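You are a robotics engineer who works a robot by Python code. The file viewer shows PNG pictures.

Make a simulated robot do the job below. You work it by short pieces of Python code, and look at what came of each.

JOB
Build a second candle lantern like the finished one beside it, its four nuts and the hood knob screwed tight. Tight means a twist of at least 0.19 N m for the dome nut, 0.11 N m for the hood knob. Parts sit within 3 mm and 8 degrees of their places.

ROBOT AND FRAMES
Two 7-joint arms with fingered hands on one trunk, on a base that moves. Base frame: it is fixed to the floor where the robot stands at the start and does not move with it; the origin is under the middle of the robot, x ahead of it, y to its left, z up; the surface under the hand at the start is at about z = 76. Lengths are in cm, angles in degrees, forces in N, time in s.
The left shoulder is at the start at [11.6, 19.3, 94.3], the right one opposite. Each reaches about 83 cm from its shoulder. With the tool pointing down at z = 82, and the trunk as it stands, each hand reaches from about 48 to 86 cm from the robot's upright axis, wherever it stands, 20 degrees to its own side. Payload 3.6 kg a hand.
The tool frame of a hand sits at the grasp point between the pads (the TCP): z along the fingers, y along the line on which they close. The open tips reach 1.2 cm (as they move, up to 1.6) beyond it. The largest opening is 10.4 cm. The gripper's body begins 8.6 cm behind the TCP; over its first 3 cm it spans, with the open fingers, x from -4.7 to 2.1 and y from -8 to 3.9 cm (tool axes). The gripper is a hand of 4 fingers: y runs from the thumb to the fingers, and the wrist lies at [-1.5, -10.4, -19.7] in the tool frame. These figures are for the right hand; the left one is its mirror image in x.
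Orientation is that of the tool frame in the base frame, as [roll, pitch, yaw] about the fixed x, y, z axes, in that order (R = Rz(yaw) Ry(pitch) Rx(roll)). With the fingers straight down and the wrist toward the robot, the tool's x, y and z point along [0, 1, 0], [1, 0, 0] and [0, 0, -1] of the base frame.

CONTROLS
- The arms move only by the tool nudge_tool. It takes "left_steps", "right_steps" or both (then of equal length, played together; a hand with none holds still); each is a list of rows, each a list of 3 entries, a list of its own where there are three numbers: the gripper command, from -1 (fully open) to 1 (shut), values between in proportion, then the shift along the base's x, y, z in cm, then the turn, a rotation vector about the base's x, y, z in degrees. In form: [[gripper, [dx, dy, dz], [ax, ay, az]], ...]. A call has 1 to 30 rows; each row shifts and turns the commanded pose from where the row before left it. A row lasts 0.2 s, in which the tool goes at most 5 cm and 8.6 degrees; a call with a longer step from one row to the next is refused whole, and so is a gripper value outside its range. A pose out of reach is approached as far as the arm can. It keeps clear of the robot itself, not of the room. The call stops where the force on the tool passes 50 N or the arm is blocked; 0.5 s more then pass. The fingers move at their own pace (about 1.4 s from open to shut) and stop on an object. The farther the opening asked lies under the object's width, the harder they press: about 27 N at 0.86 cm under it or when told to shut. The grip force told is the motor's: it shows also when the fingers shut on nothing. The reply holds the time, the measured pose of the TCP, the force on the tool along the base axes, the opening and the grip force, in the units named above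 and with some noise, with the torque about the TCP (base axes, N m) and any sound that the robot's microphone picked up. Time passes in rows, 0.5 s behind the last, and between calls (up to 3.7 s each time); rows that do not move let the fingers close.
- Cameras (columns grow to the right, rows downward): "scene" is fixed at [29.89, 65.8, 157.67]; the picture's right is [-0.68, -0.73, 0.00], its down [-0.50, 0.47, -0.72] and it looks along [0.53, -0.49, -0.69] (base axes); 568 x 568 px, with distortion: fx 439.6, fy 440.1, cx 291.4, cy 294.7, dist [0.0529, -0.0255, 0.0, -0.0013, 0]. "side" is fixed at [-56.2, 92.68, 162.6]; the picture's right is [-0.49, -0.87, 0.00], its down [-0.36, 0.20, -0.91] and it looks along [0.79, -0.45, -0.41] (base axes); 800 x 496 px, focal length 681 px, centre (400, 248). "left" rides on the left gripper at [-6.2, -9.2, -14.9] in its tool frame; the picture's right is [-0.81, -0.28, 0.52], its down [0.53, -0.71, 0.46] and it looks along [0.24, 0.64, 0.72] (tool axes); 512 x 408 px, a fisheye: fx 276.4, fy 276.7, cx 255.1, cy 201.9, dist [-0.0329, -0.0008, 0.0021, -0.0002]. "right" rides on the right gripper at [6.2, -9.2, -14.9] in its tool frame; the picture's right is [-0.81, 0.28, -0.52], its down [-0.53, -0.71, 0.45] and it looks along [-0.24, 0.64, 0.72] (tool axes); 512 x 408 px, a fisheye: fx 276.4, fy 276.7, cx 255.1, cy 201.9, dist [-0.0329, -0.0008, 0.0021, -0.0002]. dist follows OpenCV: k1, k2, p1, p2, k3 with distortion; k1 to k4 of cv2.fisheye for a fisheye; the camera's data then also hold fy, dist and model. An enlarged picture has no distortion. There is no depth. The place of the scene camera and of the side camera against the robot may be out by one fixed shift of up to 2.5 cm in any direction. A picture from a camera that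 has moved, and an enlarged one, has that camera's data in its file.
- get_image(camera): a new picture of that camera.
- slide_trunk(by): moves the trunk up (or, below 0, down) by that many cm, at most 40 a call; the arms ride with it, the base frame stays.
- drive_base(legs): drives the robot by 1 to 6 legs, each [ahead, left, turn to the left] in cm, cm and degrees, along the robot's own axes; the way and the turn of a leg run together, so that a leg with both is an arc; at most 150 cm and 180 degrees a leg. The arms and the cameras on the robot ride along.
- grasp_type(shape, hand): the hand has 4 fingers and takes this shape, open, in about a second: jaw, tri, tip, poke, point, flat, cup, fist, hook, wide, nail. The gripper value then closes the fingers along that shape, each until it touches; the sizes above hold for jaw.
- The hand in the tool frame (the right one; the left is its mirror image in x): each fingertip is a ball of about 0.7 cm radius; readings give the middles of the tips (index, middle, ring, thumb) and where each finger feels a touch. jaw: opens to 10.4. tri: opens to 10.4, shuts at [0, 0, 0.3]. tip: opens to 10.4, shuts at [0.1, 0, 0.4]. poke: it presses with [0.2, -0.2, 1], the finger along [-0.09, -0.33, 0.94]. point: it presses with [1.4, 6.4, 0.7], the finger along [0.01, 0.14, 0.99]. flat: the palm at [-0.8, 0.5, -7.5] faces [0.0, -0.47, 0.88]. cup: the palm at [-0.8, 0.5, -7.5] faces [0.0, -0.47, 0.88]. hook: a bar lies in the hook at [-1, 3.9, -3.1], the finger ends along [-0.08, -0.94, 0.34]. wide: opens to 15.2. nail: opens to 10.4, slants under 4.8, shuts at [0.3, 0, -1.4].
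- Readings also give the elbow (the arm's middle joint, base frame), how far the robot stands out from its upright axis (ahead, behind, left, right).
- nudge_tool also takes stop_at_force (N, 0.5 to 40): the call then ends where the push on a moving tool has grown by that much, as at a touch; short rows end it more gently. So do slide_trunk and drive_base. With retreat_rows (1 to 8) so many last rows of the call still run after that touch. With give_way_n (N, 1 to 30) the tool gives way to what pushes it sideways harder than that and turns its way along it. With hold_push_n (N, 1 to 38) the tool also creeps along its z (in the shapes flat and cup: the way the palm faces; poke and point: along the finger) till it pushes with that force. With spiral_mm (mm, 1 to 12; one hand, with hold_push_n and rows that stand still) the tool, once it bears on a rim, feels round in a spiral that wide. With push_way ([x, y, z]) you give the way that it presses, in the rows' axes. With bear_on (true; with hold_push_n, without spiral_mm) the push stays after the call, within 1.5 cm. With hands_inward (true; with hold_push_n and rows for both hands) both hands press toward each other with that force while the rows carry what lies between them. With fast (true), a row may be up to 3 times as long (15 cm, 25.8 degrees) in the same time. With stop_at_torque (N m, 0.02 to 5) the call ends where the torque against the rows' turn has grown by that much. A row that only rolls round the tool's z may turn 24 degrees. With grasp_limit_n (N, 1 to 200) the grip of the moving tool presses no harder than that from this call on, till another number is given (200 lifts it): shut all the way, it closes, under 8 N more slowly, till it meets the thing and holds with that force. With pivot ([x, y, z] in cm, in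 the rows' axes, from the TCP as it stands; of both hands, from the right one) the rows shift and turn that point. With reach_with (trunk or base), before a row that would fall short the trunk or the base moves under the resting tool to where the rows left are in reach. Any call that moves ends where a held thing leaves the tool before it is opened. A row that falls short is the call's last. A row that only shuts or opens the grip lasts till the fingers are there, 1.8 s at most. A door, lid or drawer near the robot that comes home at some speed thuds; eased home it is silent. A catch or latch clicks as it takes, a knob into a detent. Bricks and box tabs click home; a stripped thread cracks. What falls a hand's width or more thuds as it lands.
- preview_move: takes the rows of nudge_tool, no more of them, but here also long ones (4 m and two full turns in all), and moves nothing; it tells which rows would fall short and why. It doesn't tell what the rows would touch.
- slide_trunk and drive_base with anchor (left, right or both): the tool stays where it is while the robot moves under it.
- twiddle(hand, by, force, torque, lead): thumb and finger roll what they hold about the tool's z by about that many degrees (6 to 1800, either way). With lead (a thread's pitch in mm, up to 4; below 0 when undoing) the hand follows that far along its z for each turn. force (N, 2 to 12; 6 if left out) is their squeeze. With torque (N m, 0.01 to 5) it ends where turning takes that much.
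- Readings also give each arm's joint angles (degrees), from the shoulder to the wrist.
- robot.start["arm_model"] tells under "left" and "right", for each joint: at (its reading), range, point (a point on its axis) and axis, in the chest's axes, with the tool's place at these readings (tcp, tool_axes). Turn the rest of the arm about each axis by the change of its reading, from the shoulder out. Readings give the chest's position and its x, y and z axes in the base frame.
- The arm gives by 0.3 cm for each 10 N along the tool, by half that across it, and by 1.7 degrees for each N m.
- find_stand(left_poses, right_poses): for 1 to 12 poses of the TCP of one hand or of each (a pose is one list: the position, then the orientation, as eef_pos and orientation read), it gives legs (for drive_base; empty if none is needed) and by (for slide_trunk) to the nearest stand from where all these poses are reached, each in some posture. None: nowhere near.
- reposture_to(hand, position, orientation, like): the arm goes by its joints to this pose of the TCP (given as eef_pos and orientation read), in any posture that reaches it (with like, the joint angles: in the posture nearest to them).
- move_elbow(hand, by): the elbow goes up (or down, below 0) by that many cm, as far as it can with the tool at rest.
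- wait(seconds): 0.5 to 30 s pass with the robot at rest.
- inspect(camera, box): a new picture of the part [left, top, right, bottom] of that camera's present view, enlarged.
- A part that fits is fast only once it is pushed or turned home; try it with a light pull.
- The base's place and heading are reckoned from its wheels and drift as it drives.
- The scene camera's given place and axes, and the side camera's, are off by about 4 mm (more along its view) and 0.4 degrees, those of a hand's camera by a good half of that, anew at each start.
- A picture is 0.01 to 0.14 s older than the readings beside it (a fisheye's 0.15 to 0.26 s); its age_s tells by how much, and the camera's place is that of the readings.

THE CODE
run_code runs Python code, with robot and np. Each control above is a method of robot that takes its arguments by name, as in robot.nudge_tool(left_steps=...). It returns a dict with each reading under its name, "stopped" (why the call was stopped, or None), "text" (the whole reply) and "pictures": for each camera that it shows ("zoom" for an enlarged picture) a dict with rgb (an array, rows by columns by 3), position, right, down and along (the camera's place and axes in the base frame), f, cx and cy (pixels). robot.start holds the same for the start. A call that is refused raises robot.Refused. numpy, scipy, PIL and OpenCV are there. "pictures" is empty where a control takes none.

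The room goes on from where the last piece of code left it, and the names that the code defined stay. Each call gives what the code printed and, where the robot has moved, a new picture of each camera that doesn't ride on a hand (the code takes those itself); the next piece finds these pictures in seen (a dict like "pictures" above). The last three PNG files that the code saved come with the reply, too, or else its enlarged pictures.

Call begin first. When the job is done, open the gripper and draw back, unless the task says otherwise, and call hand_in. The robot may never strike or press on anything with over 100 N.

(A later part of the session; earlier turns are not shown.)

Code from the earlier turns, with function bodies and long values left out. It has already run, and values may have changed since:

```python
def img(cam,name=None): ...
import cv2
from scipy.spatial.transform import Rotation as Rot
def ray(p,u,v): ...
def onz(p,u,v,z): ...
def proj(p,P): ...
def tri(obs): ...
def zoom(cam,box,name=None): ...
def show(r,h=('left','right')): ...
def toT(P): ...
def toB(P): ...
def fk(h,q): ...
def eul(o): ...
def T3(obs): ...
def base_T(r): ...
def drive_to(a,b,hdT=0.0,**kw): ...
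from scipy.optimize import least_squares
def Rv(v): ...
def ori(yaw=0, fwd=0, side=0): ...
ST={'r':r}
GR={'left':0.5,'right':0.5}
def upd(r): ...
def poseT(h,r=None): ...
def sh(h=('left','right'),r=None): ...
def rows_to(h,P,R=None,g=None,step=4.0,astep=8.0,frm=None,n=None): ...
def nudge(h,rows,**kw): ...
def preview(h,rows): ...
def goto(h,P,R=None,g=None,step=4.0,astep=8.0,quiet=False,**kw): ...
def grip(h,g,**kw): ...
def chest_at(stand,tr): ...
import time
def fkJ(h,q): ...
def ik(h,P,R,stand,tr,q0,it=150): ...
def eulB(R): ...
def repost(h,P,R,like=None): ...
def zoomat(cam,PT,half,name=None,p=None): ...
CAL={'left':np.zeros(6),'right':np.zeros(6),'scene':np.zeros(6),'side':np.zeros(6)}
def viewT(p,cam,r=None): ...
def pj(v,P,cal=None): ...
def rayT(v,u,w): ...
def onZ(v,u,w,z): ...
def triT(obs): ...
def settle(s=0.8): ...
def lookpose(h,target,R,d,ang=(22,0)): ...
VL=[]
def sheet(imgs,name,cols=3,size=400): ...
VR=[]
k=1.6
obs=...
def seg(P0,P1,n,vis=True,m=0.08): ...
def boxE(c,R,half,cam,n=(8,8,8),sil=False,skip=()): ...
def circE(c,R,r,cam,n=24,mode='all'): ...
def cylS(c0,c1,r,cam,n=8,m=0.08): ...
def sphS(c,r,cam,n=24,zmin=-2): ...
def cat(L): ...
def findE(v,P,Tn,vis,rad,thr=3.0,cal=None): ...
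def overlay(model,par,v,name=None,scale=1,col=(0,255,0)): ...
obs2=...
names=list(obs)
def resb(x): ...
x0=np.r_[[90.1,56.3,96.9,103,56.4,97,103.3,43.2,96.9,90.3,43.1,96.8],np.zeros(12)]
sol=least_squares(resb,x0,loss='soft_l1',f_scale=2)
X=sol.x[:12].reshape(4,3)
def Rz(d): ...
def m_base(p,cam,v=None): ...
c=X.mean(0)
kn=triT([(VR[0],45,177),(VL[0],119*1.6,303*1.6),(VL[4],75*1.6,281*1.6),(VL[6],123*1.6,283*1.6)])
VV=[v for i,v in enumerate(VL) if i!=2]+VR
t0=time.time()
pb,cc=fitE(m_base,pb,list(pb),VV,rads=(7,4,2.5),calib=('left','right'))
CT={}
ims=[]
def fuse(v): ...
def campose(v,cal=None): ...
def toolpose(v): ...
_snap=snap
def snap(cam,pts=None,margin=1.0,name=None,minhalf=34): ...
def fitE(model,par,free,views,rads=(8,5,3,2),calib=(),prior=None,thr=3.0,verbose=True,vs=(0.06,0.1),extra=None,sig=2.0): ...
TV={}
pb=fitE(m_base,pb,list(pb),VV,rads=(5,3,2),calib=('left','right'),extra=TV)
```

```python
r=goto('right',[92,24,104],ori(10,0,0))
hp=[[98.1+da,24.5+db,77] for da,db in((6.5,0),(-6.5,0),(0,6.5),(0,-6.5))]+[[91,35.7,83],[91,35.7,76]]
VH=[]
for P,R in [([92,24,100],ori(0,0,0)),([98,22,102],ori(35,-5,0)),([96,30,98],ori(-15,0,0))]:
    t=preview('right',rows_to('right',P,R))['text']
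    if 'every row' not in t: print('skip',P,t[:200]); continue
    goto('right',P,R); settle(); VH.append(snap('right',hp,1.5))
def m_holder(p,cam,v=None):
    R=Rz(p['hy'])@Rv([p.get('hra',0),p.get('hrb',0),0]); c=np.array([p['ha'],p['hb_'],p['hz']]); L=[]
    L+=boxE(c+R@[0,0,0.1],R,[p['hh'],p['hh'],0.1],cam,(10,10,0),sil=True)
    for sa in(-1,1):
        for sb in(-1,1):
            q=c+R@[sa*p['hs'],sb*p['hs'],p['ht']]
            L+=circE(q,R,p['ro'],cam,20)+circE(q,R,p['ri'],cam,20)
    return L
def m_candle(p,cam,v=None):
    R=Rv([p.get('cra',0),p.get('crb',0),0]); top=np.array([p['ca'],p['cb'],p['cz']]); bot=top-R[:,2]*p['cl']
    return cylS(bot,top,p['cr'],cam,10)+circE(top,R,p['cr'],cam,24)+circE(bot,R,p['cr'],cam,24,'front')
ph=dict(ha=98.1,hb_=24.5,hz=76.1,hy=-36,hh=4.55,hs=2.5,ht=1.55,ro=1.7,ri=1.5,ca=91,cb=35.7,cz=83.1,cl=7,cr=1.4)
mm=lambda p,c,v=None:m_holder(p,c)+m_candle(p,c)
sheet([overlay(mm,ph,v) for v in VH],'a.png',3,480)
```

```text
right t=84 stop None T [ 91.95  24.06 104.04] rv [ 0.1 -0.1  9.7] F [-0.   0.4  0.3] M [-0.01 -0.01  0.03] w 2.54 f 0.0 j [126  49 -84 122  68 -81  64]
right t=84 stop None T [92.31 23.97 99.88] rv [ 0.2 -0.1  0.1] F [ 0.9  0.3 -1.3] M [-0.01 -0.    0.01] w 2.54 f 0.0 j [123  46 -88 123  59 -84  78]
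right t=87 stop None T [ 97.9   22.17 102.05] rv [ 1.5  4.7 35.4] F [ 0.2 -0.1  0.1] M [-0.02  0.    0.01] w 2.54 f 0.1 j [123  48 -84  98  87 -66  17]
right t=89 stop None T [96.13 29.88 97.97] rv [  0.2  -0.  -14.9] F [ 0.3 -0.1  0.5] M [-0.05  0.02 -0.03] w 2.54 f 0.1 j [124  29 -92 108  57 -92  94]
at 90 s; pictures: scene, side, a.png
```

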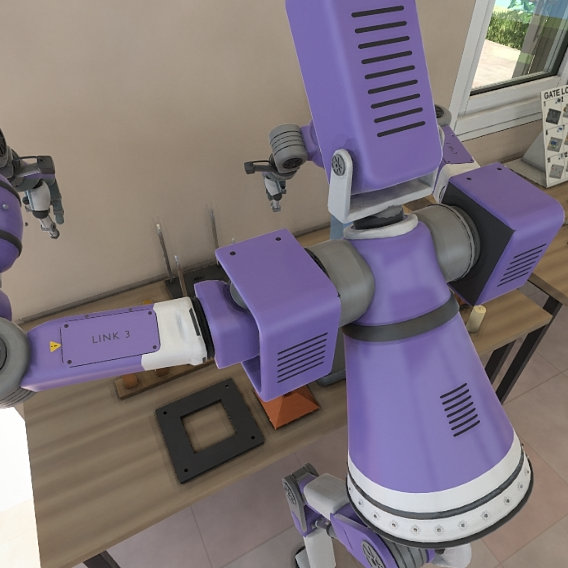

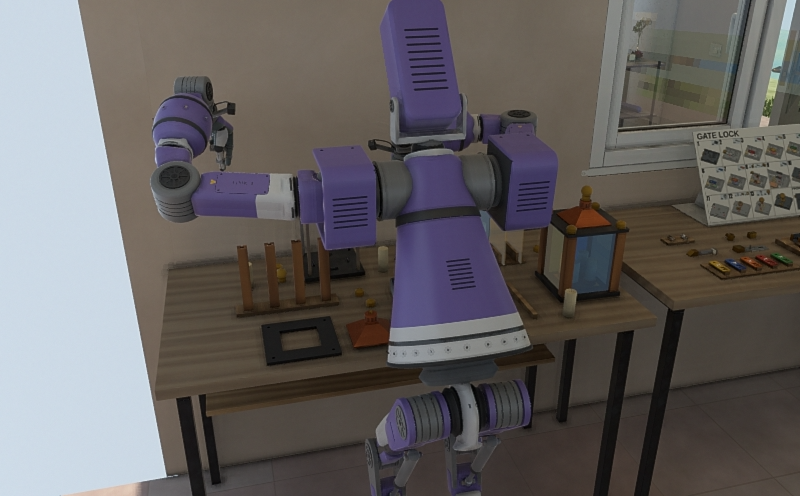

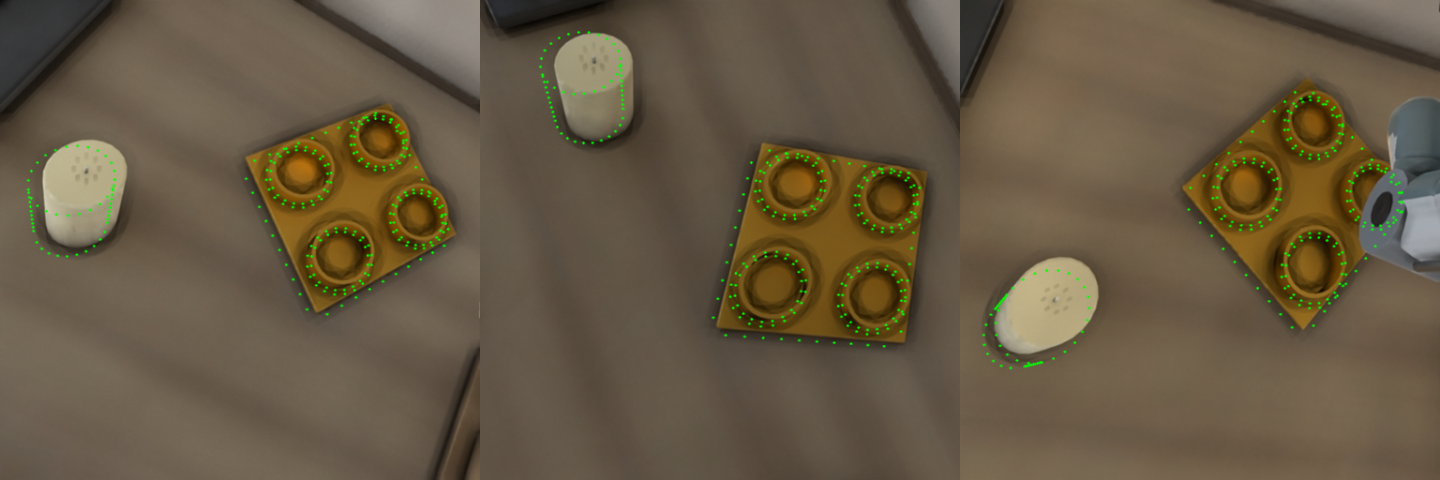

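```python
ph.update(ha=98.45,hb_=24.5,ca=91.35,cb=35.6,ro=1.8,ri=1.55,cr=1.3)
ph=fitE(mm,ph,['ha','hb_','hy','ca','cb','hh','cr'],VH,rads=(10,6))
ph=fitE(mm,ph,list(ph),VH,rads=(5,3,2))
sheet([overlay(mm,ph,v) for v in VH],'a.png',3,480)
def ortho(v,c,half,z,n=600,grid=None,gain=1.0):
    # picture: up = +a, left = +b
    s=np.linspace(half,-half,n); A,B=np.meshgrid(c[0]+s,c[1]+s,indexing='ij')
    uv=pj(v,np.stack([A.ravel(),B.ravel(),np.full(n*n,z)],1)).reshape(n,n,2).astype(np.float32)
    im=cv2.remap(v['rgb'],uv[...,0],uv[...,1],cv2.INTER_CUBIC)
    im=np.clip(im.astype(float)*gain,0,255).astype(np.uint8)
    if grid:
        for g in np.arange(np.ceil(-half/grid),np.floor(half/grid)+1)*grid:
            i=int(round((half-g)/(2*half)*(n-1)))
            for g2 in np.arange(np.ceil(-half/grid),np.floor(half/grid)+1)*grid:
                j=int(round((half-g2)/(2*half)*(n-1))); cv2.drawMarker(im,(j,i),(255,0,0) if g==0 and g2==0 else (0,255,255),cv2.MARKER_CROSS,5)
    return im
sheet([ortho(v,[pb['a'],pb['b']],7,77.4,600,1,3.0) for v in (VL[0],VR[0])],'b.png',2,600)
```

```text
ha=98.618(0.05) hb_=24.486(0.05) hy=-36.822(0.14) ca=91.478(0.05) cb=35.545(0.05) hh=4.601(0.01) cr=1.387(0.01) | n,med [(254, 1.46), (255, 1.61), (246, 1.41)]
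ha=98.497(0.10) hb_=24.530(0.07) hz=76.223(0.28) hy=-36.619(0.12) hh=4.562(0.03) hs=2.490(0.02) ht=1.591(0.04) ro=1.653(0.01) ri=1.452(0.01) ca=91.469(0.06) cb=35.521(0.06) cz=82.954(0.23) cl=6.582(0.13) cr=1.395(0.01) | n,med [(250, 0.14), (250, 0.17), (229, 0.21)]
at 90 s; pictures: a.png, b.png
```

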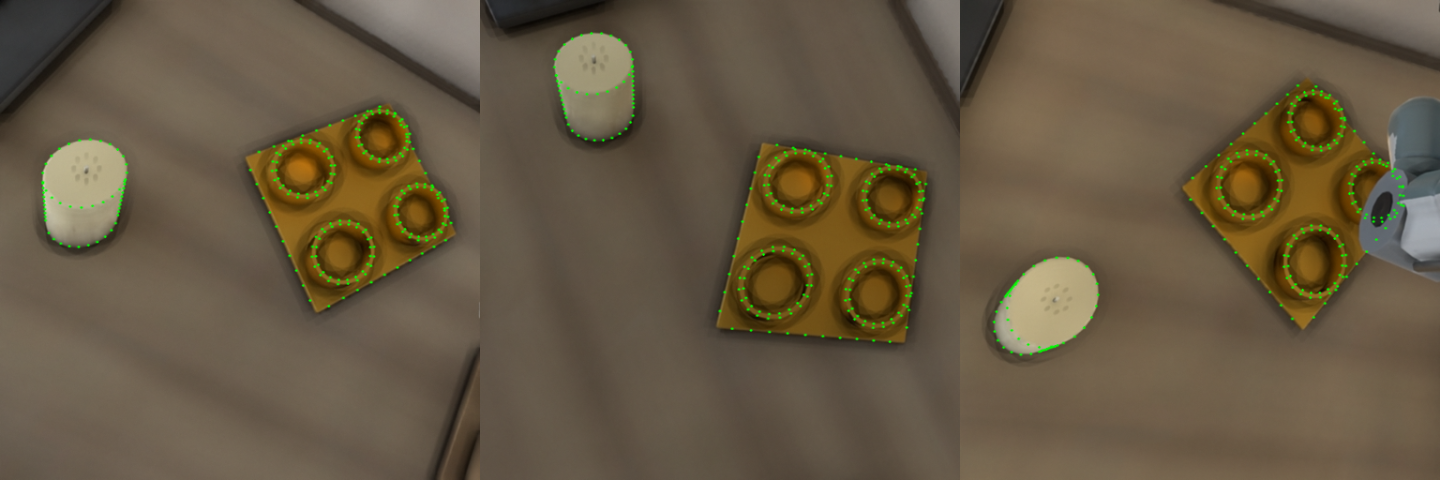

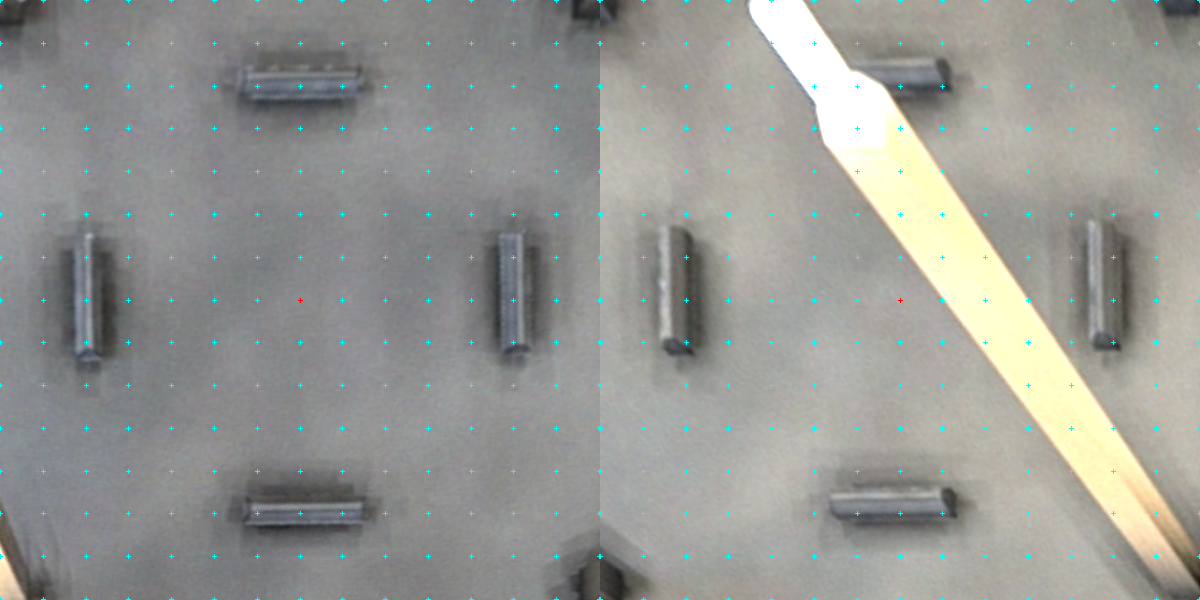

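```python
r=goto('right',[94,34,104],ori(0,0,0))
r=upd(robot.grasp_type(shape='tri',hand='right')); r=grip('right',-0.65); print(r['right_fingertips'],r['right_gripper_width'])
for P,R in [([96,62,108],ori(-45,0,-35))]:
    print(preview('left',rows_to('left',P,R))['text'])
    goto('left',P,R); settle()
p,R=poseT('right')
hpts=np.array([[x,y,z] for x in(-5,7) for y in(-13,7) for z in(-22,1)])@R.T+p
vA=snap('left',hpts,1,'a.png')
vS=snap('scene',hpts+[2.15,-0.3,0],1,'b.png')
```

```text
right t=91 stop None T [ 93.98  34.01 104.27] rv [-0.2 -0.1  0.1] F [ 0.4 -0.6  0.7] M [-0.   -0.02 -0.03] w 2.54 f 0.0 j [130  27 -87 110  65 -90  82]
[[0.81, 4.83, 0.41], [-0.72, 5.02, 0.33], [-2.54, -0.7, -5.63], [0.03, -4.95, 0.28]] 8.44
every row is in reach
left fingertips at the last pose, as now bent (base frame): [[109.5, 34.3, 108.5], [109.6, 39.2, 111.4], [111.0, 40.6, 111.3], [107.3, 37.4, 106.9]]
left t=95 stop None T [ 96.04  62.14 107.99] rv [-33.  -14.  -43.6] F [ 0.4  0.  -0.3] M [0.04 0.04 0.02] w 2.64 f 0.0 j [103  71 -63  84 138 -61 -34]
at 95 s; pictures: scene, side, a.png, b.png
```

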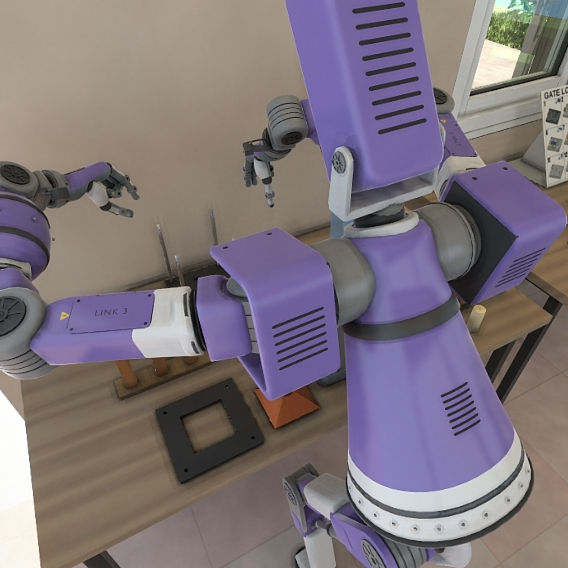

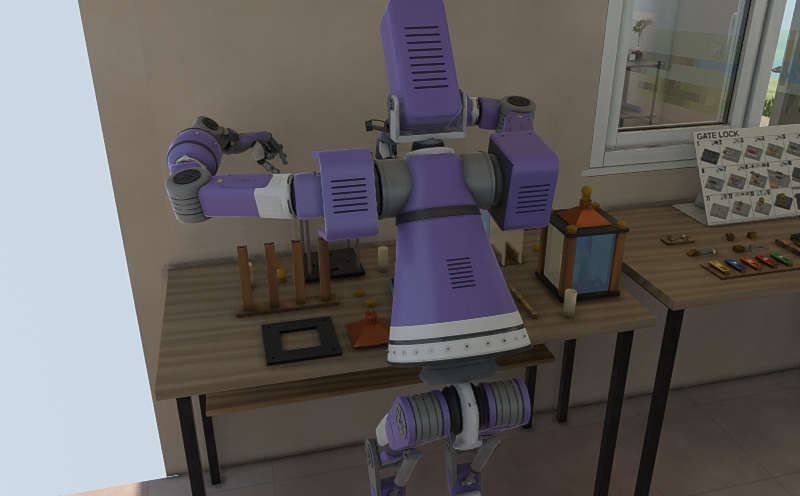

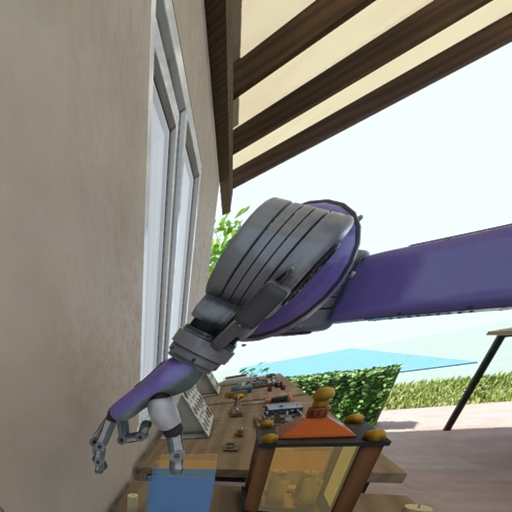

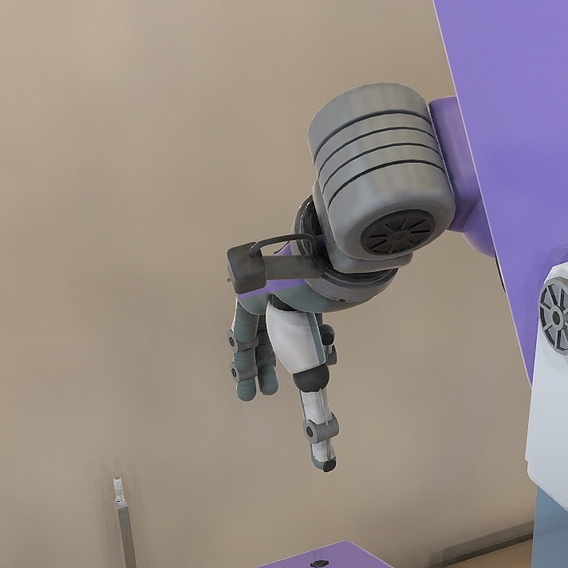

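```python
p,R=poseT('right'); tips=np.array(ST['r']['right_fingertips'])@R.T+p
def m_rods(p_,cam,v=None):
    return m_base(p_,cam)
# shift of the scene camera against the robot's present frame
vS['d']=np.zeros(6)
def rs(x):
    vS['d']=np.r_[x,0,0,0]
    P=np.vstack([tips[[0,1,3]],[pb['a']+6.78+0.07,pb['b']-6.78+0.07,96.2]])
    return np.r_[(pj(vS,P)-np.array([[246,391],[268,385],[324,461],[118,480]])).ravel(),x*0.5]
so=least_squares(rs,np.zeros(3)); print(so.x,vS['R']@so.x,so.fun)
for n,a,b in [('bracket root',(222,341),(320,267)),('cam body',(274,296),(246,268)),('thumb mcp',(172,428),(311,377)),('thumb ip',(175,455),(321,430))]:
    X,e=triT([(vA,*a),(vS,*b)]); print(n,R.T@(X-p),e)
def orthoP(v,c,e1,e2,half,n=600,grid=2):
    s=np.linspace(-half,half,n); A,B=np.meshgrid(s,s)
    P=np.array(c)+A.reshape(-1,1)*np.array(e1)+B.reshape(-1,1)*np.array(e2)
    uv=pj(v,P).reshape(n,n,2).astype(np.float32); im=cv2.remap(v['rgb'],uv[...,0],uv[...,1],cv2.INTER_CUBIC)
    if grid:
        gs=np.arange(np.ceil(-half/grid),np.floor(half/grid)+1)*grid
        for g in gs:
            for g2 in gs: cv2.drawMarker(im,(int(round((g+half)/(2*half)*(n-1))),int(round((g2+half)/(2*half)*(n-1)))),(255,0,0) if g==0 and g2==0 else (0,255,255),cv2.MARKER_CROSS,5)
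    return im
sheet([orthoP(vA,p+R@[0,-4,-10],-R[:,1],R[:,2],14,700),orthoP(vS,p+R@[0,-8,-14],-R[:,0],R[:,2],14,700)],'a.png',2,700)
```

```text
[ 0.76  0.69 -0.21] [-0.92 -0.36 -0.35] [ 1.57  1.79 -1.21  0.46  0.52 -3.11 -0.95  1.12  0.38  0.35 -0.11]
bracket root [  1.21  -8.13 -14.18] [0.04, 0.04]
cam body [  6.82 -10.85 -16.48] [0.01, 0.01]
thumb mcp [ 0.35 -4.47 -5.39] [0.13, 0.13]
thumb ip [ 0.06 -5.01 -1.73] [0.02, 0.02]
at 95 s; pictures: a.png
```

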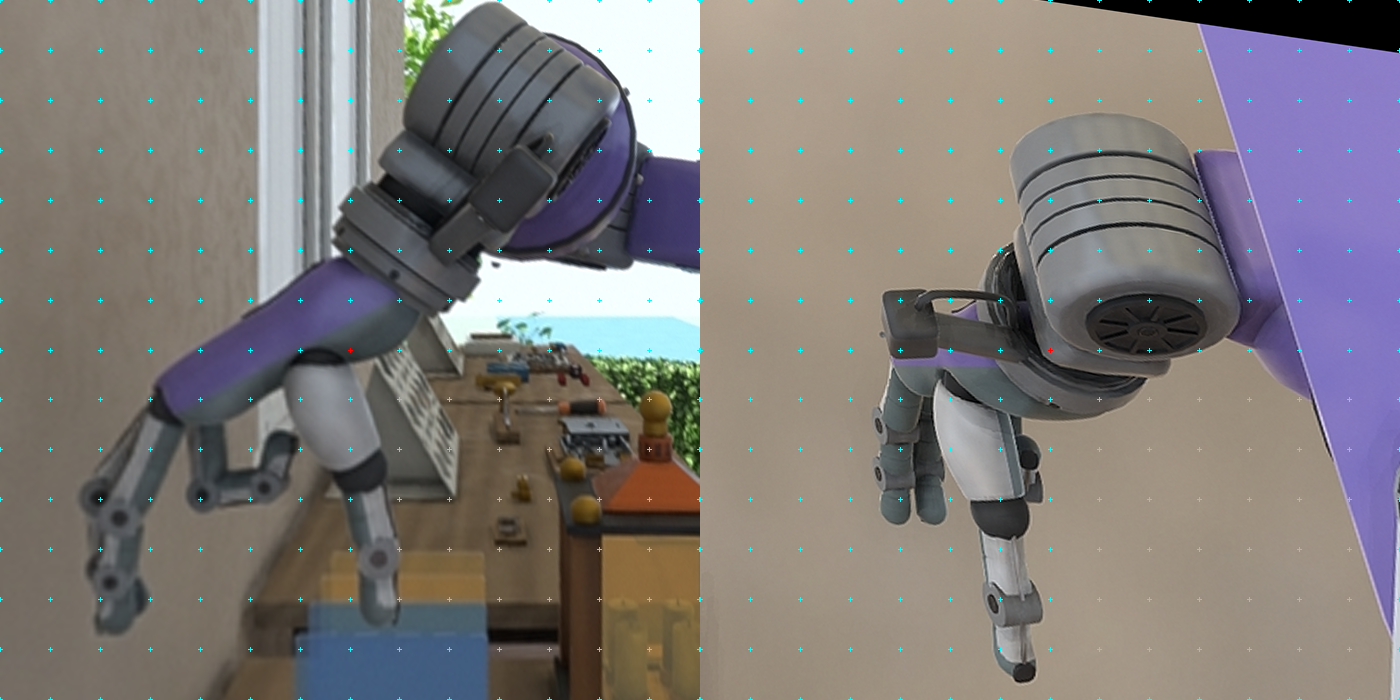

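```python
def hand_sph(h,w=3.0,shape='tip'):
    S=[(6.6,-10.2,-16,1.7),(2.5,-8.6,-14.6,.8),(4,-9.1,-15,.8),(5.2,-9.6,-15.4,.8),(-1.5,-6.3,-14,3.3),(-1.5,-8.3,-16.8,3.2),(-1.5,-10.4,-19.7,4.8),(0.6,-3,-8.3,1.7),(0.4,-3.6,-6.5,1.4)]
    for x in(-3.0,-1.2,0.6): S+=[(x,-4,-11.5,1.8),(x,-1.5,-10.5,1.7),(x,1,-9.2,1.5),(x,3,-8,1.1)]
    y=w/2+0.7
    S+=[(0.3,-max(3.6,y-.5),-5,1.0),(0,-max(y+0.3,2.6),-1.7,1.0),(0,-y,0.3,.72)]
    xs={'tip':[0.2],'tri':[0.8,-0.8],'jaw':[0.6,-1.1,-2.8]}[shape]
    for x in xs: S+=[(x,y,0.4,.72),(x,y+0.7,-1.2,.85),(x,max(y+0.8,3.4),-4,.9),(x,3.8,-6,.8)]
    for x in {'tip':[-0.9,-2.5],'tri':[-2.5],'jaw':[]}[shape]: S+=[(x,2.3,-3.9,.9),(x,0.2,-4,.9),(x,-0.5,-5,.7)]
    S=np.array(S,float)
    if h=='left': S[:,0]*=-1
    return S
def OB(c,half,yaw=0): return (np.array(c,float),np.array(half,float),Rz(yaw))
def rodxy(sa,sb): return (np.array([pb['a'],pb['b'],0])+Rz(pb['yaw'])@[sa*6.8,sb*6.8,0])[:2]
OBS={}
for n,(sa,sb) in dict(FL=(-1,1),FR=(-1,-1),BL=(1,1),BR=(1,-1)).items(): OBS['rod'+n]=OB([*rodxy(sa,sb),86.7],[.4,.4,9.5])
OBS['wall']=OB([119.3,40,120],[10,150,80]); OBS['panes']=OB([89.5,4.2,85],[6.5,8.3,9]); OBS['posts']=OB([76.5,64.5,85.4],[1.3,11.3,9.3])
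OBS['model']=OB([68,-12,86.5],[8.7,8.7,10.5]); OBS['modeltop']=OB([68,-12,100],[3,3,6]); OBS['c1']=OB([91.47,35.5,79.6],[1.4,1.4,3.5])
def clear(h,P,R,w=3.0,shape='tip',elbow=None,top=4,skip=()):
    S=hand_sph(h,w,shape); C=S[:,:3]@R.T+P; rad=S[:,3]
    if elbow is not None:
        wr=C[6]; d=np.array(elbow)-wr; d/=np.linalg.norm(d)
        ex=[(5,4),(9,6.3),(13,7),(17,6),(23,4.5),(29,5.5)]
        C=np.vstack([C]+[wr+d*a for a,_ in ex]); rad=np.r_[rad,[b for _,b in ex]]
    out=[]
    for n,(c,hf,Ro) in OBS.items():
        if n in skip: continue
        l=np.abs((C-c)@Ro)-hf; dd=np.linalg.norm(np.maximum(l,0),axis=1)+np.minimum(l.max(1),0)-rad; i=dd.argmin(); out.append((round(float(dd[i]),1),n,int(i)))
    return sorted(out)[:top]
def elb(h): return toT(ST['r'][h+'_elbow'])
r=goto('left',[92,72,110],ori(-30,0,-5))
hy=ph['hy']; Ppick=np.array([ph['ha'],ph['hb_'],77.8])+Rz(hy)@[0,2.5,0]; Rpick=ori(hy+3)
Pplace=np.array([pb['a'],pb['b'],79.0])+Rz(pb['yaw'])@[0,2.5,0]; Rplace=ori(pb['yaw']+3)
for P,R in((Ppick,Rpick),(Pplace,Rplace)):
    e,q,el=ik('right',P,R,(41.3,35.2),22,ST['r']['right_joint angles']); print(P,e,q,el,clear('right',P,R,10,'tri',el))
r=goto('right',Ppick+[0,0,22],Rpick,g=-0.95)
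r=goto('right',Ppick+[0,0,8],Rpick)
print(elb('right'),clear('right',*poseT('right'),10,'tri',elb('right')),r['right_fingertips'])
v=snap('right',None,name='a.png')
```

```text
left t=97 stop None T [ 92.12  72.16 109.97] rv [ -5.2  -1.3 -29.9] F [-0.2 -0.5  0.1] M [-0.01  0.01  0.02] w 2.64 f 0.1 j [117  78 -64  93 104 -77 -12]
[99.99 26.54 77.8 ] 0.01 [ 103.   21. -103.   85.   40.  -81.  110.] [ 77.   7. 108.] [(2.6, 'wall', 26), (3.7, 'c1', 22), (4.4, 'panes', 37), (4.6, 'rodFR', 0)]
[97.45 52.32 79.  ] 0.0 [ 103.  -10. -104.   62.   43.  -66.   85.] [ 77.  24. 107.] [(1.3, 'rodFL', 2), (1.8, 'rodFR', 36), (1.9, 'rodBL', 26), (4.4, 'wall', 30)]
right t=98 stop None T [99.8  26.44 99.92] rv [  0.    0.  -33.6] F [-0.3 -0.5  0.4] M [0.02 0.01 0.01] w 9.54 f 0.0 j [126  26 -93  96  60 -98 102]
right t=100 stop None T [100.1   26.71  85.72] rv [  0.1   0.2 -33.6] F [-0.5  0.5  1.4] M [-0.    0.01  0.01] w 9.54 f 0.0 j [ 112   24 -100   92   47  -88  108]
[ 78.07   5.9  112.11] [(2.4, 'wall', 26), (4.7, 'c1', 23), (6.7, 'rodFR', 0), (9.2, 'panes', 37)] [[0.89, 5.7, 0.25], [-0.82, 5.7, 0.35], [-2.54, -0.7, -5.63], [-0.01, -5.83, 0.26]]
at 100 s; pictures: scene, side, a.png
```

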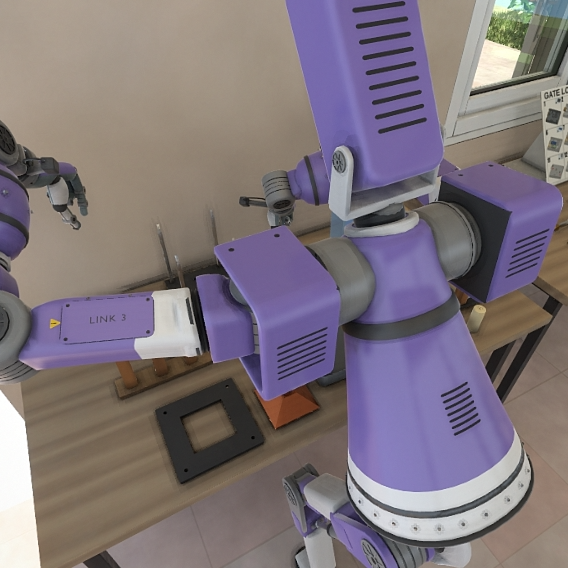

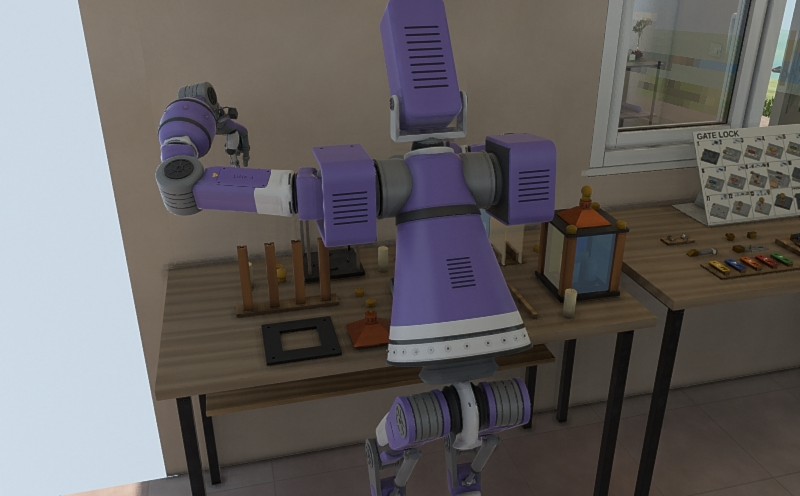

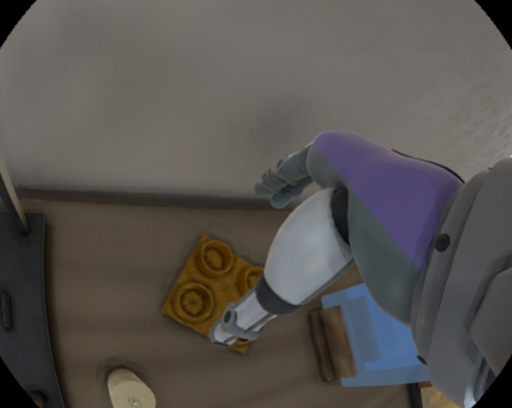

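```python
EST={}
def reset_est(h=None):
    for a in ([h] if h else ['left','right']):
        p,R=poseT(a); EST[a]=[p,R,1]
def meas_update(h,p,R,wmin=0.25):
    p0,R0,n=EST[h]
    dp=p-p0; dr=Rot.from_matrix(R@R0.T).as_rotvec()
    if np.linalg.norm(dp)>0.45 or np.degrees(np.linalg.norm(dr))>1.2: EST[h]=[p,R,1]; return
    K=max(wmin,1/(n+1)); EST[h]=[p0+K*dp,Rot.from_rotvec(K*dr).as_matrix()@R0,n+1]
def after(h,rows,r,kw):
    if r['stopped'] or any(k in kw for k in('hold_push_n','give_way_n','pivot','reach_with')): reset_est(h); return
    p,R,n=EST[h]; moved=False
    for g,d,a in rows:
        p=p+toT(d); R=Rv(toT(a))@R; moved|=bool(np.any(d) or np.any(a))
    EST[h]=[p,R,n]
    if moved: meas_update(h,*poseT(h))
def nudge(h,rows,**kw):
    r=upd(robot.nudge_tool(**{h+'_steps':rows},**kw)); GR[h]=rows[-1][0]; after(h,rows,r,kw); return r
_rows_to=rows_to
def rows_to(h,P,R=None,g=None,step=4.0,astep=8.0,frm=None,n=None):
    return _rows_to(h,P,R,g,step,astep,frm if frm is not None else EST[h][:2],n)
def rel(h,d,rv=(0,0,0),n=None,step=4.0,g=None,quiet=False,**kw):
    d=np.array(d,float); rv=np.array(rv,float)
    n=n or int(max(1,np.ceil(np.linalg.norm(d)/step-1e-9),np.ceil(np.linalg.norm(rv)/8)))
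    r=nudge(h,[[float(GR[h] if g is None else g),toB(d/n).tolist(),toB(rv/n).tolist()]]*n,**kw)
    if not quiet: sh(h)
    return r
def force(h,s=1.0):
    r=upd(robot.wait(seconds=s)); return toT(r[h+'_contact_force']),toT(r[h+'_moment'])
reset_est()
settle(); v=snap('right',hp[:4],1.5); EST['right']=[*toolpose(v),2]
ph2=fitE(m_holder,ph,['ha','hb_','hy'],[v],rads=(8,4,2))
r=goto('right',[Ppick[0],Ppick[1],79.0],Rpick,step=2)
print(force('right'))
r=rel('right',[0,0,-2.4],n=24,stop_at_force=2.5)
print(r['text'])
```

```text
ha=98.459(0.08) hb_=24.597(0.07) hy=-36.515(0.19) | n,med [(152, 0.25)]
right t=102 stop None T [100.12  26.6   78.99] rv [ -0.    0.2 -33.6] F [-0.1 -0.3 -0.4] M [0.   0.   0.01] w 9.54 f 0.1 j [ 106   22 -103   86   42  -82  110]
(array([-0.31, -0.39, -0.2 ]), array([ 0.02, -0.03,  0.  ]))
right t=107 stop stopped in row 21 (right hand): the force on the tool changed by as much as was asked; the commanded pose now lies on the row's line, as far along as the tool got T [100.05  26.57  77.19] rv [ -0.1   0.1 -33.6] F [ 0.3 -0.7  1.1] M [-0.01 -0.01 -0.01] w 9.54 f 0.1 j [ 104   21 -104   84   40  -80  111]
time_s: 107.2
left_eef_pos: [107.25, 46.59, 110.15]
left_orientation: [177.4, 4.6, 45.3]
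left_contact_force: [0.0, -0.3, 0.0]
left_moment: [0.0, 0.02, 0.02]
left_gripper_width: 2.64
left_finger_force: 0.0
left_shape: tip
left_fingertips: [[-0.02, 2.03, 0.4], [0.81, -0.29, -4.67], [2.47, -0.67, -5.57], [-0.02, -2.11, 0.31]]
left_joint angles: [118.7, 78.3, -65.6, 92.9, 104.7, -76.8, -12.1]
left_elbow: [77.02, 66.95, 117.13]
right_eef_pos: [103.52, 0.67, 77.19]
right_orientation: [-179.9, 0.1, 41.9]
right_contact_force: [0.1, -0.8, 1.1]
right_moment: [-0.01, -0.01, -0.01]
right_gripper_width: 9.54
right_finger_force: 0.1
right_shape: tri
right_fingertips: [[0.89, 5.7, 0.25], [-0.92, 5.83, 0.41], [-2.54, -0.7, -5.63], [-0.01, -5.83, 0.26]]
right_touch: [-, [-1.36, 5.95, 1.22], -, -]
right_joint angles: [103.5, 20.7, -103.7, 84.3, 40.1, -80.5, 110.8]
right_elbow: [76.88, -12.31, 107.46]
right joints allow a turn about the tool's z of: [70.0, -70.0]
trunk travel left (down, up): [-39.4, 14.3]
robot x, y, heading: [48.85, 23.7, -14.6]
stands out: [64.8, 26.0, 57.0, 34.7]
chest position: [54.43, 22.15, 117.04]
chest axes: [[0.8484, -0.2206, -0.4811], [0.2516, 0.9678, 0.0], [0.4657, -0.1211, 0.8766]]
stopped in row 21 (right hand): the force on the tool changed by as much as was asked; the commanded pose now lies on the row's line, as far along as the tool got
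at 107 s; pictures: scene, side, 212_zoom.png
```

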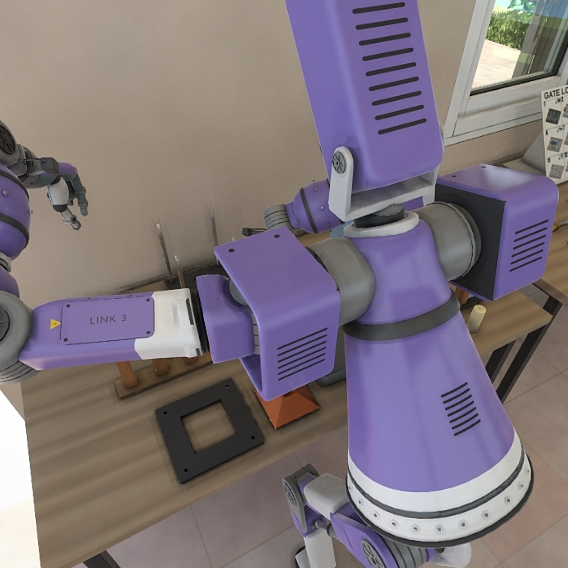

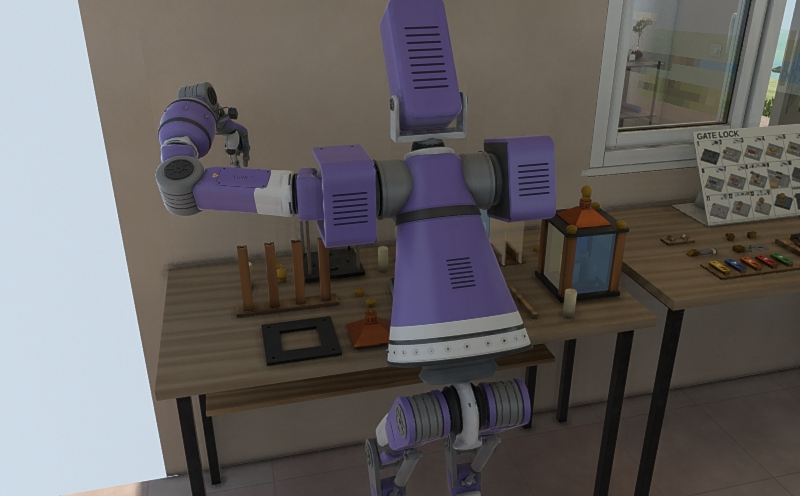

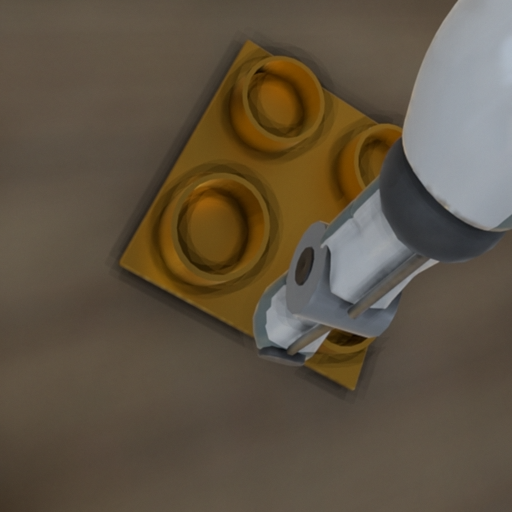

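```python
pb['zb']=77.22; pp={**pb,**ph}; pp['hz']=76.02
def m_all(p,cam,v): return m_holder(p,cam)+m_candle(p,cam) if v.get('tag')=='H' else m_base(p,cam)
for v in VH: v['tag']='H'
pp['zt']-=0.16; pp['kz']-=0.16; pp['cz']-=0.16
for h,s in(('left',1),('right',-1)): CAL[h][:3]+=0.16*np.array([s*.517,.4555,.7245])
pp=fitE(m_all,pp,[k for k in pp if k not in('zb','hz')],VV+VH,rads=(3,2,2),calib=('left','right'),extra=TV)
print(CAL['left'],CAL['right'],TV['left'](CAL['left'])*9,TV['right'](CAL['right'])*9)
pb={k:pp[k] for k in pb}; ph={k:pp[k] for k in ph}
r=rel('right',[0,0,0.42])
F0,M0=force('right')
r=grip('right',0.0,grasp_limit_n=16); sh('right'); print(r['right_fingertips'],r.get('right_touch'))
r=rel('right',[0,0,1.2],n=4); F1,M1=force('right',1.5); print(F0,F1,M1)
vh=snap('right',hp[:4],2,'a.png')
```

```text
a=97.475(0.05) b=49.824(0.04) yaw=0.609(0.12) hb=8.541(0.02) s=6.799(0.02) hr=0.398(0.00) zt=96.142(0.05) rs=0.303(0.01) ka=92.184(0.07) kb=64.236(0.07) kz=78.400(0.11) kr=1.431(0.02) ha=98.511(0.07) hb_=24.495(0.07) hy=-36.628(0.17) hh=4.585(0.02) hs=2.502(0.01) ht=1.604(0.04) ro=1.661(0.01) ri=1.459(0.01) ca=91.452(0.07) cb=35.542(0.07) cz=82.798(0.09) cl=6.628(0.13) cr=1.402(0.01) | n,med [(227, 0.2), (202, 0.21), (195, 0.1), (228, 0.21), (220, 0.16), (224, 0.32), (213, 0.15), (213, 0.14), (216, 0.15), (235, 0.22), (220, 0.21), (223, 0.16), (247, 0.25), (250, 0.14), (251, 0.16), (230, 0.2)] calsd [0.06 0.05 0.1  0.09 0.08 0.09 0.05 0.05 0.11 0.08 0.07 0.09]
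[-0.08  0.08  0.32 -0.16 -0.29 -0.09] [ 0.02  0.16  0.16 -0.18  0.06  0.02] [-4.05 -5.1 ] [-8.18  3.98  0.35 -2.36]
right t=108 stop None T [100.04  26.64  77.57] rv [  0.1   0.2 -33.6] F [-0.1 -0.2 -1.8] M [ 0.01 -0.02 -0.04] w 9.54 f 0.1 j [ 104   21 -103   85   40  -81  111]
right t=111 stop None T [100.07  26.6   77.56] rv [  0.    0.1 -33.6] F [ 1.1  0.2 -0.1] M [0.03 0.01 0.01] w 7.43 f 15.8 j [ 104   21 -103   85   40  -81  111]
[[0.88, 4.46, 0.45], [-0.95, 4.56, 0.33], [-2.55, -0.73, -6.01], [0.03, -4.33, 0.37]] [[0.76, 4.12, 0.46], [-0.72, 4.25, 0.39], None, [0.22, -3.85, 0.28]]
right t=112 stop None T [100.12  26.5   78.76] rv [  0.1   0.1 -33.6] F [ 0.8  0.2 -3. ] M [ 0.01 -0.05 -0.02] w 7.37 f 15.6 j [ 105   22 -102   86   41  -82  110]
[-0.41 -0.83  0.5 ] [-0.34  0.12 -1.5 ] [ 0.03 -0.07 -0.03]
at 113 s; pictures: scene, side, a.png
```

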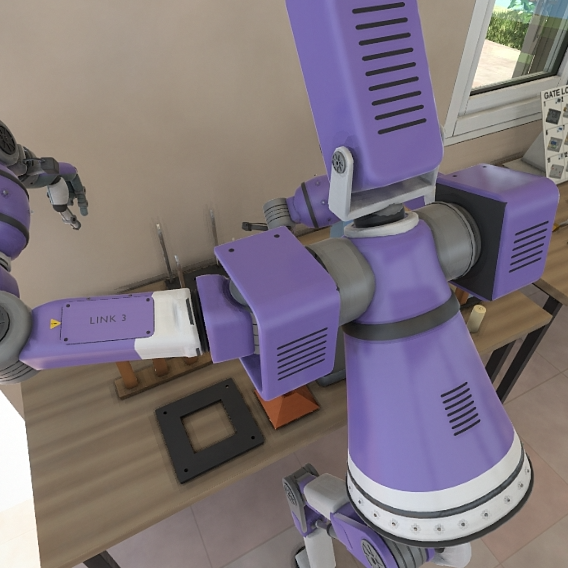

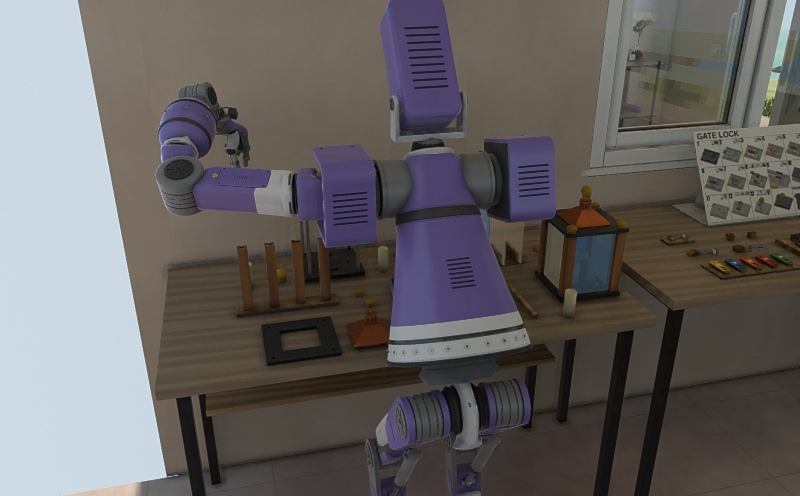

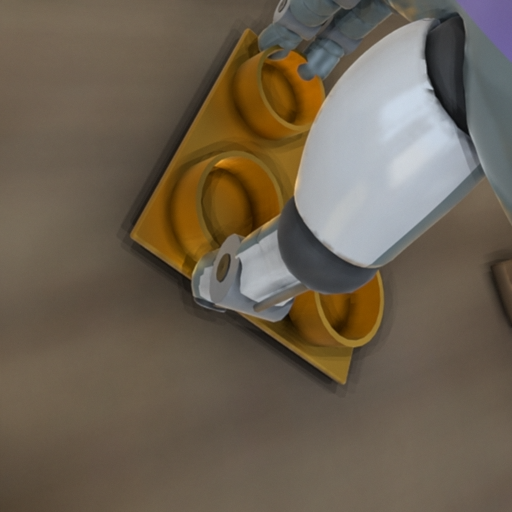

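```python
def handmask(v,grow=6):
    # own hand: not brass/wood coloured pixels are left to the robust fit; mask by sphere model
    h=v['cam']; P,R=toolpose(v); rd=v['rd']; shape=rd[h+'_shape']; shape=shape if shape in('tip','tri','jaw') else 'tip'
    S=hand_sph(h,rd[h+'_gripper_width'],shape)[7:]; m=np.zeros(v['rgb'].shape[:2],np.uint8); t=campose(v)[0]
    for s in S:
        c=P+R@s[:3]; uv=pj(v,sphS(c,s[3]*1.1,t,16)[0][0])
        if np.abs(uv).max()<5000: cv2.fillConvexPoly(m,cv2.convexHull(uv.astype(np.int32)),1)
    v['mask']=cv2.dilate(m,np.ones((grow,grow),np.uint8))>0; return v
pq=dict(ph); pq['hz']=77.2; pq['hra']=0; pq['hrb']=0
handmask(vh)
pq=fitE(m_holder,pq,['ha','hb_','hz','hy','hra','hrb'],[vh],rads=(14,8,5,3,2),vs=None)
im=overlay(m_holder,pq,vh,scale=1); im2=im.copy(); im2[vh['mask']]//=2
sheet([im,im2],'a.png',2,512)
```

```text
ha=98.534(0.02) hb_=24.903(0.05) hz=77.258(0.07) hy=-38.054(0.34) hra=6.847(0.45) hrb=2.492(0.63) | n,med [(71, 0.59)]
at 113 s; pictures: a.png
```

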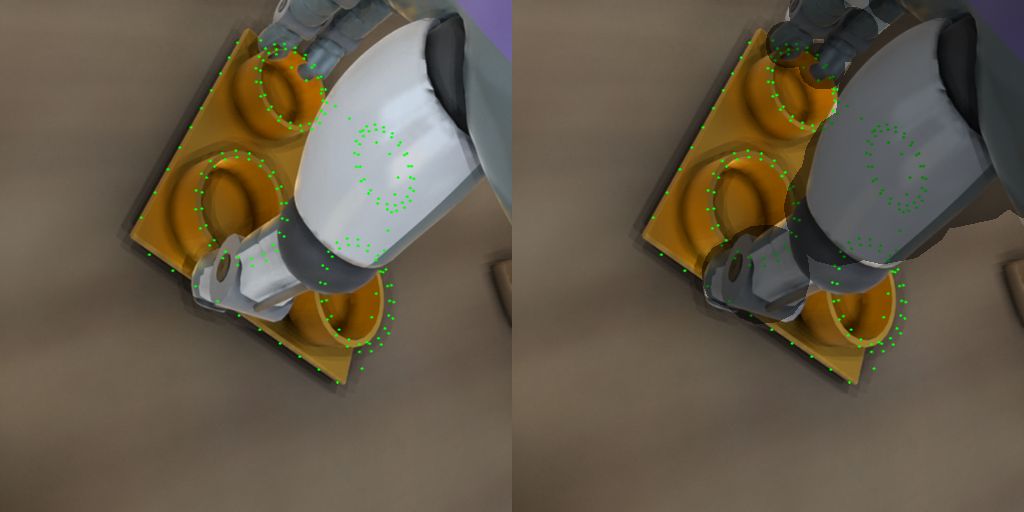

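```python
def hpt(p,l): return np.array([p['ha'],p['hb_'],p['hz']])+Rz(p['hy'])@Rv([p['hra'],p['hrb'],0])@np.array(l,float)
keys=['ha','hb_','hz','hy','hra','hrb']
def fitP(par,keys,fn,obs,prior=None):
    def res(x):
        p=dict(par); p.update(zip(keys,x))
        return np.concatenate([pj(v,fn(p,l))[0]-[u,w] for v,l,u,w in obs]+[[(p[k]-par[k])/s for k,s in (prior or {}).items()]])
    so=least_squares(res,[par[k] for k in keys]); p=dict(par); p.update(zip(keys,so.x)); print({k:round(float(p[k]),2) for k in keys},np.abs(so.fun).max().round(1)); return p
hh=ph['hh']
pq=fitP(pq,keys,hpt,[(vh,[hh,hh,.2],247,29),(vh,[-hh,hh,.2],131,235),(vh,[-hh,-hh,.2],345,382),(vh,[-2.5,2.5,1.6],242,208)])
pq=fitE(m_holder,pq,keys,[vh],rads=(6,4,3,2),vs=None)
overlay(m_holder,pq,vh,'a.png',scale=1.5)
print([hpt(pq,[a*hh,b*hh,0]) for a in(-1,1) for b in(-1,1)])
```

```text
{'ha': 98.73, 'hb_': 24.64, 'hz': 76.65, 'hy': -37.87, 'hra': 8.39, 'hrb': 0.52} 2.1
ha=98.708(0.02) hb_=24.782(0.04) hz=76.878(0.06) hy=-38.013(0.30) hra=9.152(0.40) hrb=1.221(0.50) | n,med [(84, 0.24)]
[array([92.3 , 24.04, 76.25]), array([97.89, 31.16, 77.7 ]), array([99.53, 18.4 , 76.05]), array([105.12,  25.53,  77.51])]
at 113 s; pictures: a.png
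```

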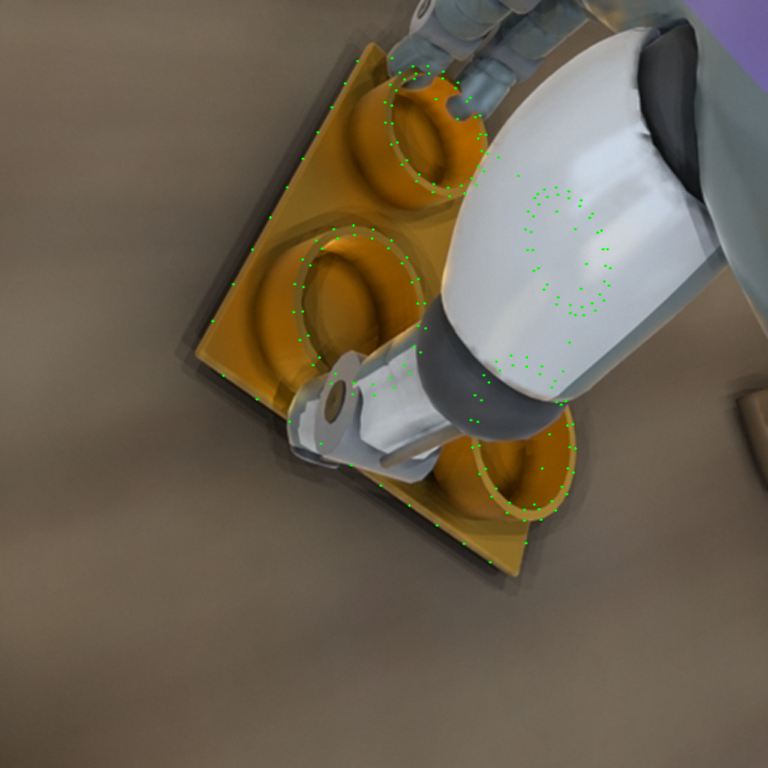

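```python
r=rel('right',[0,0,-1.2],n=6,stop_at_force=5)
r=grip('right',-0.8,grasp_limit_n=200); sh('right')
r=rel('right',[0,0,0.0],n=2)
r=grip('right',1.0); sh('right'); print(r['right_fingertips'],r.get('right_touch'))
settle(); v0=handmask(snap('right',hp[:4],2))
p0=dict(ph,hra=0,hrb=0); p0=fitE(m_holder,p0,keys,[v0],rads=(10,6,4,3,2),vs=None)
out=[overlay(m_holder,p0,v0)]
for dz in (0.7,0.8,1.0):
    r=rel('right',[0,0,dz],n=4); F1,M1=force('right',1.0)
    vh=handmask(snap('right',hp[:4],2)); p0['hz']+=dz*0.8; p0['hra']+=1.5
    p0=fitE(m_holder,p0,keys,[vh],rads=(10,8,6,4,3,2),vs=None); print(F1,M1,min(hpt(p0,[a*hh,b*hh,0])[2] for a in(-1,1) for b in(-1,1)))
    out.append(overlay(m_holder,p0,vh))
sheet(out,'a.png',4,360)
```

```text
right t=115 stop None T [100.01  26.49  77.49] rv [ -0.1   0.  -33.5] F [ 0.8 -0.3 -0.3] M [-0.04 -0.02  0.02] w 7.15 f 16.1 j [ 103   21 -103   85   40  -81  110]
right t=116 stop None T [100.    26.48  77.49] rv [  0.2   0.3 -33.5] F [ 0.4 -0.7  0.6] M [0.02 0.01 0.  ] w 9.29 f 0.1 j [ 103   21 -103   85   40  -81  110]
right t=117 stop None T [100.01  26.47  77.49] rv [  0.2   0.3 -33.5] F [ 0.4 -0.6 -0.6] M [0.   0.03 0.03] w 9.16 f 0.0 j [ 103   21 -103   85   40  -81  110]
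right t=118 stop None T [99.98 26.49 77.51] rv [  0.2   0.2 -33.6] F [-0.9  0.2 -0.2] M [0.03 0.08 0.04] w 7.23 f 26.9 j [ 103   21 -103   85   40  -81  110]
[[0.89, 4.48, 0.35], [-0.93, 4.52, 0.37], [-2.49, -0.72, -6.13], [-0.05, -4.29, 0.39]] [[0.83, 4.13, 0.47], [-0.78, 4.1, 0.38], None, [0.08, -3.79, 0.21]]
ha=98.656(0.02) hb_=24.563(0.04) hz=76.019(0.05) hy=-38.526(0.31) hra=-0.024(0.45) hrb=0.049(0.60) | n,med [(88, 0.21)]
right t=120 stop None T [100.02  26.66  78.11] rv [  0.2   0.2 -33.6] F [ 0.3  0.5 -3.1] M [ 0.06 -0.06 -0.03] w 7.07 f 26.7 j [ 104   21 -102   86   40  -82  110]
ha=98.711(0.02) hb_=24.874(0.04) hz=76.577(0.06) hy=-39.333(0.33) hra=3.605(0.44) hrb=1.230(0.66) | n,med [(79, 0.48)]
[-0.34  0.12 -2.4 ] [ 0.04 -0.05  0.  ] 76.1906068481936
right t=122 stop None T [100.07  26.56  79.09] rv [  0.2   0.2 -33.6] F [-0.7  0.3 -3. ] M [ 0.01 -0.08 -0.01] w 7.15 f 27.3 j [ 105   22 -102   87   41  -83  110]
ha=98.733(0.02) hb_=24.798(0.04) hz=77.317(0.05) hy=-39.573(0.30) hra=5.219(0.42) hrb=0.487(0.56) | n,med [(86, 0.3)]
[ 1.13  0.81 -3.4 ] [ 0.06 -0.02  0.  ] 76.8613604665827
right t=124 stop None T [100.03  26.54  80.12] rv [  0.3   0.1 -33.5] F [-0.8 -0.7 -3. ] M [ 0.05 -0.02  0.  ] w 7.15 f 26.9 j [ 105   22 -101   88   42  -84  109]
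ha=98.682(0.02) hb_=24.752(0.04) hz=78.342(0.05) hy=-39.445(0.29) hra=5.188(0.40) hrb=0.495(0.47) | n,med [(85, 0.29)]
[-0.37  0.22 -2.9 ] [ 0.02 -0.06  0.01] 77.88741681480619
at 126 s; pictures: scene, side, a.png
```

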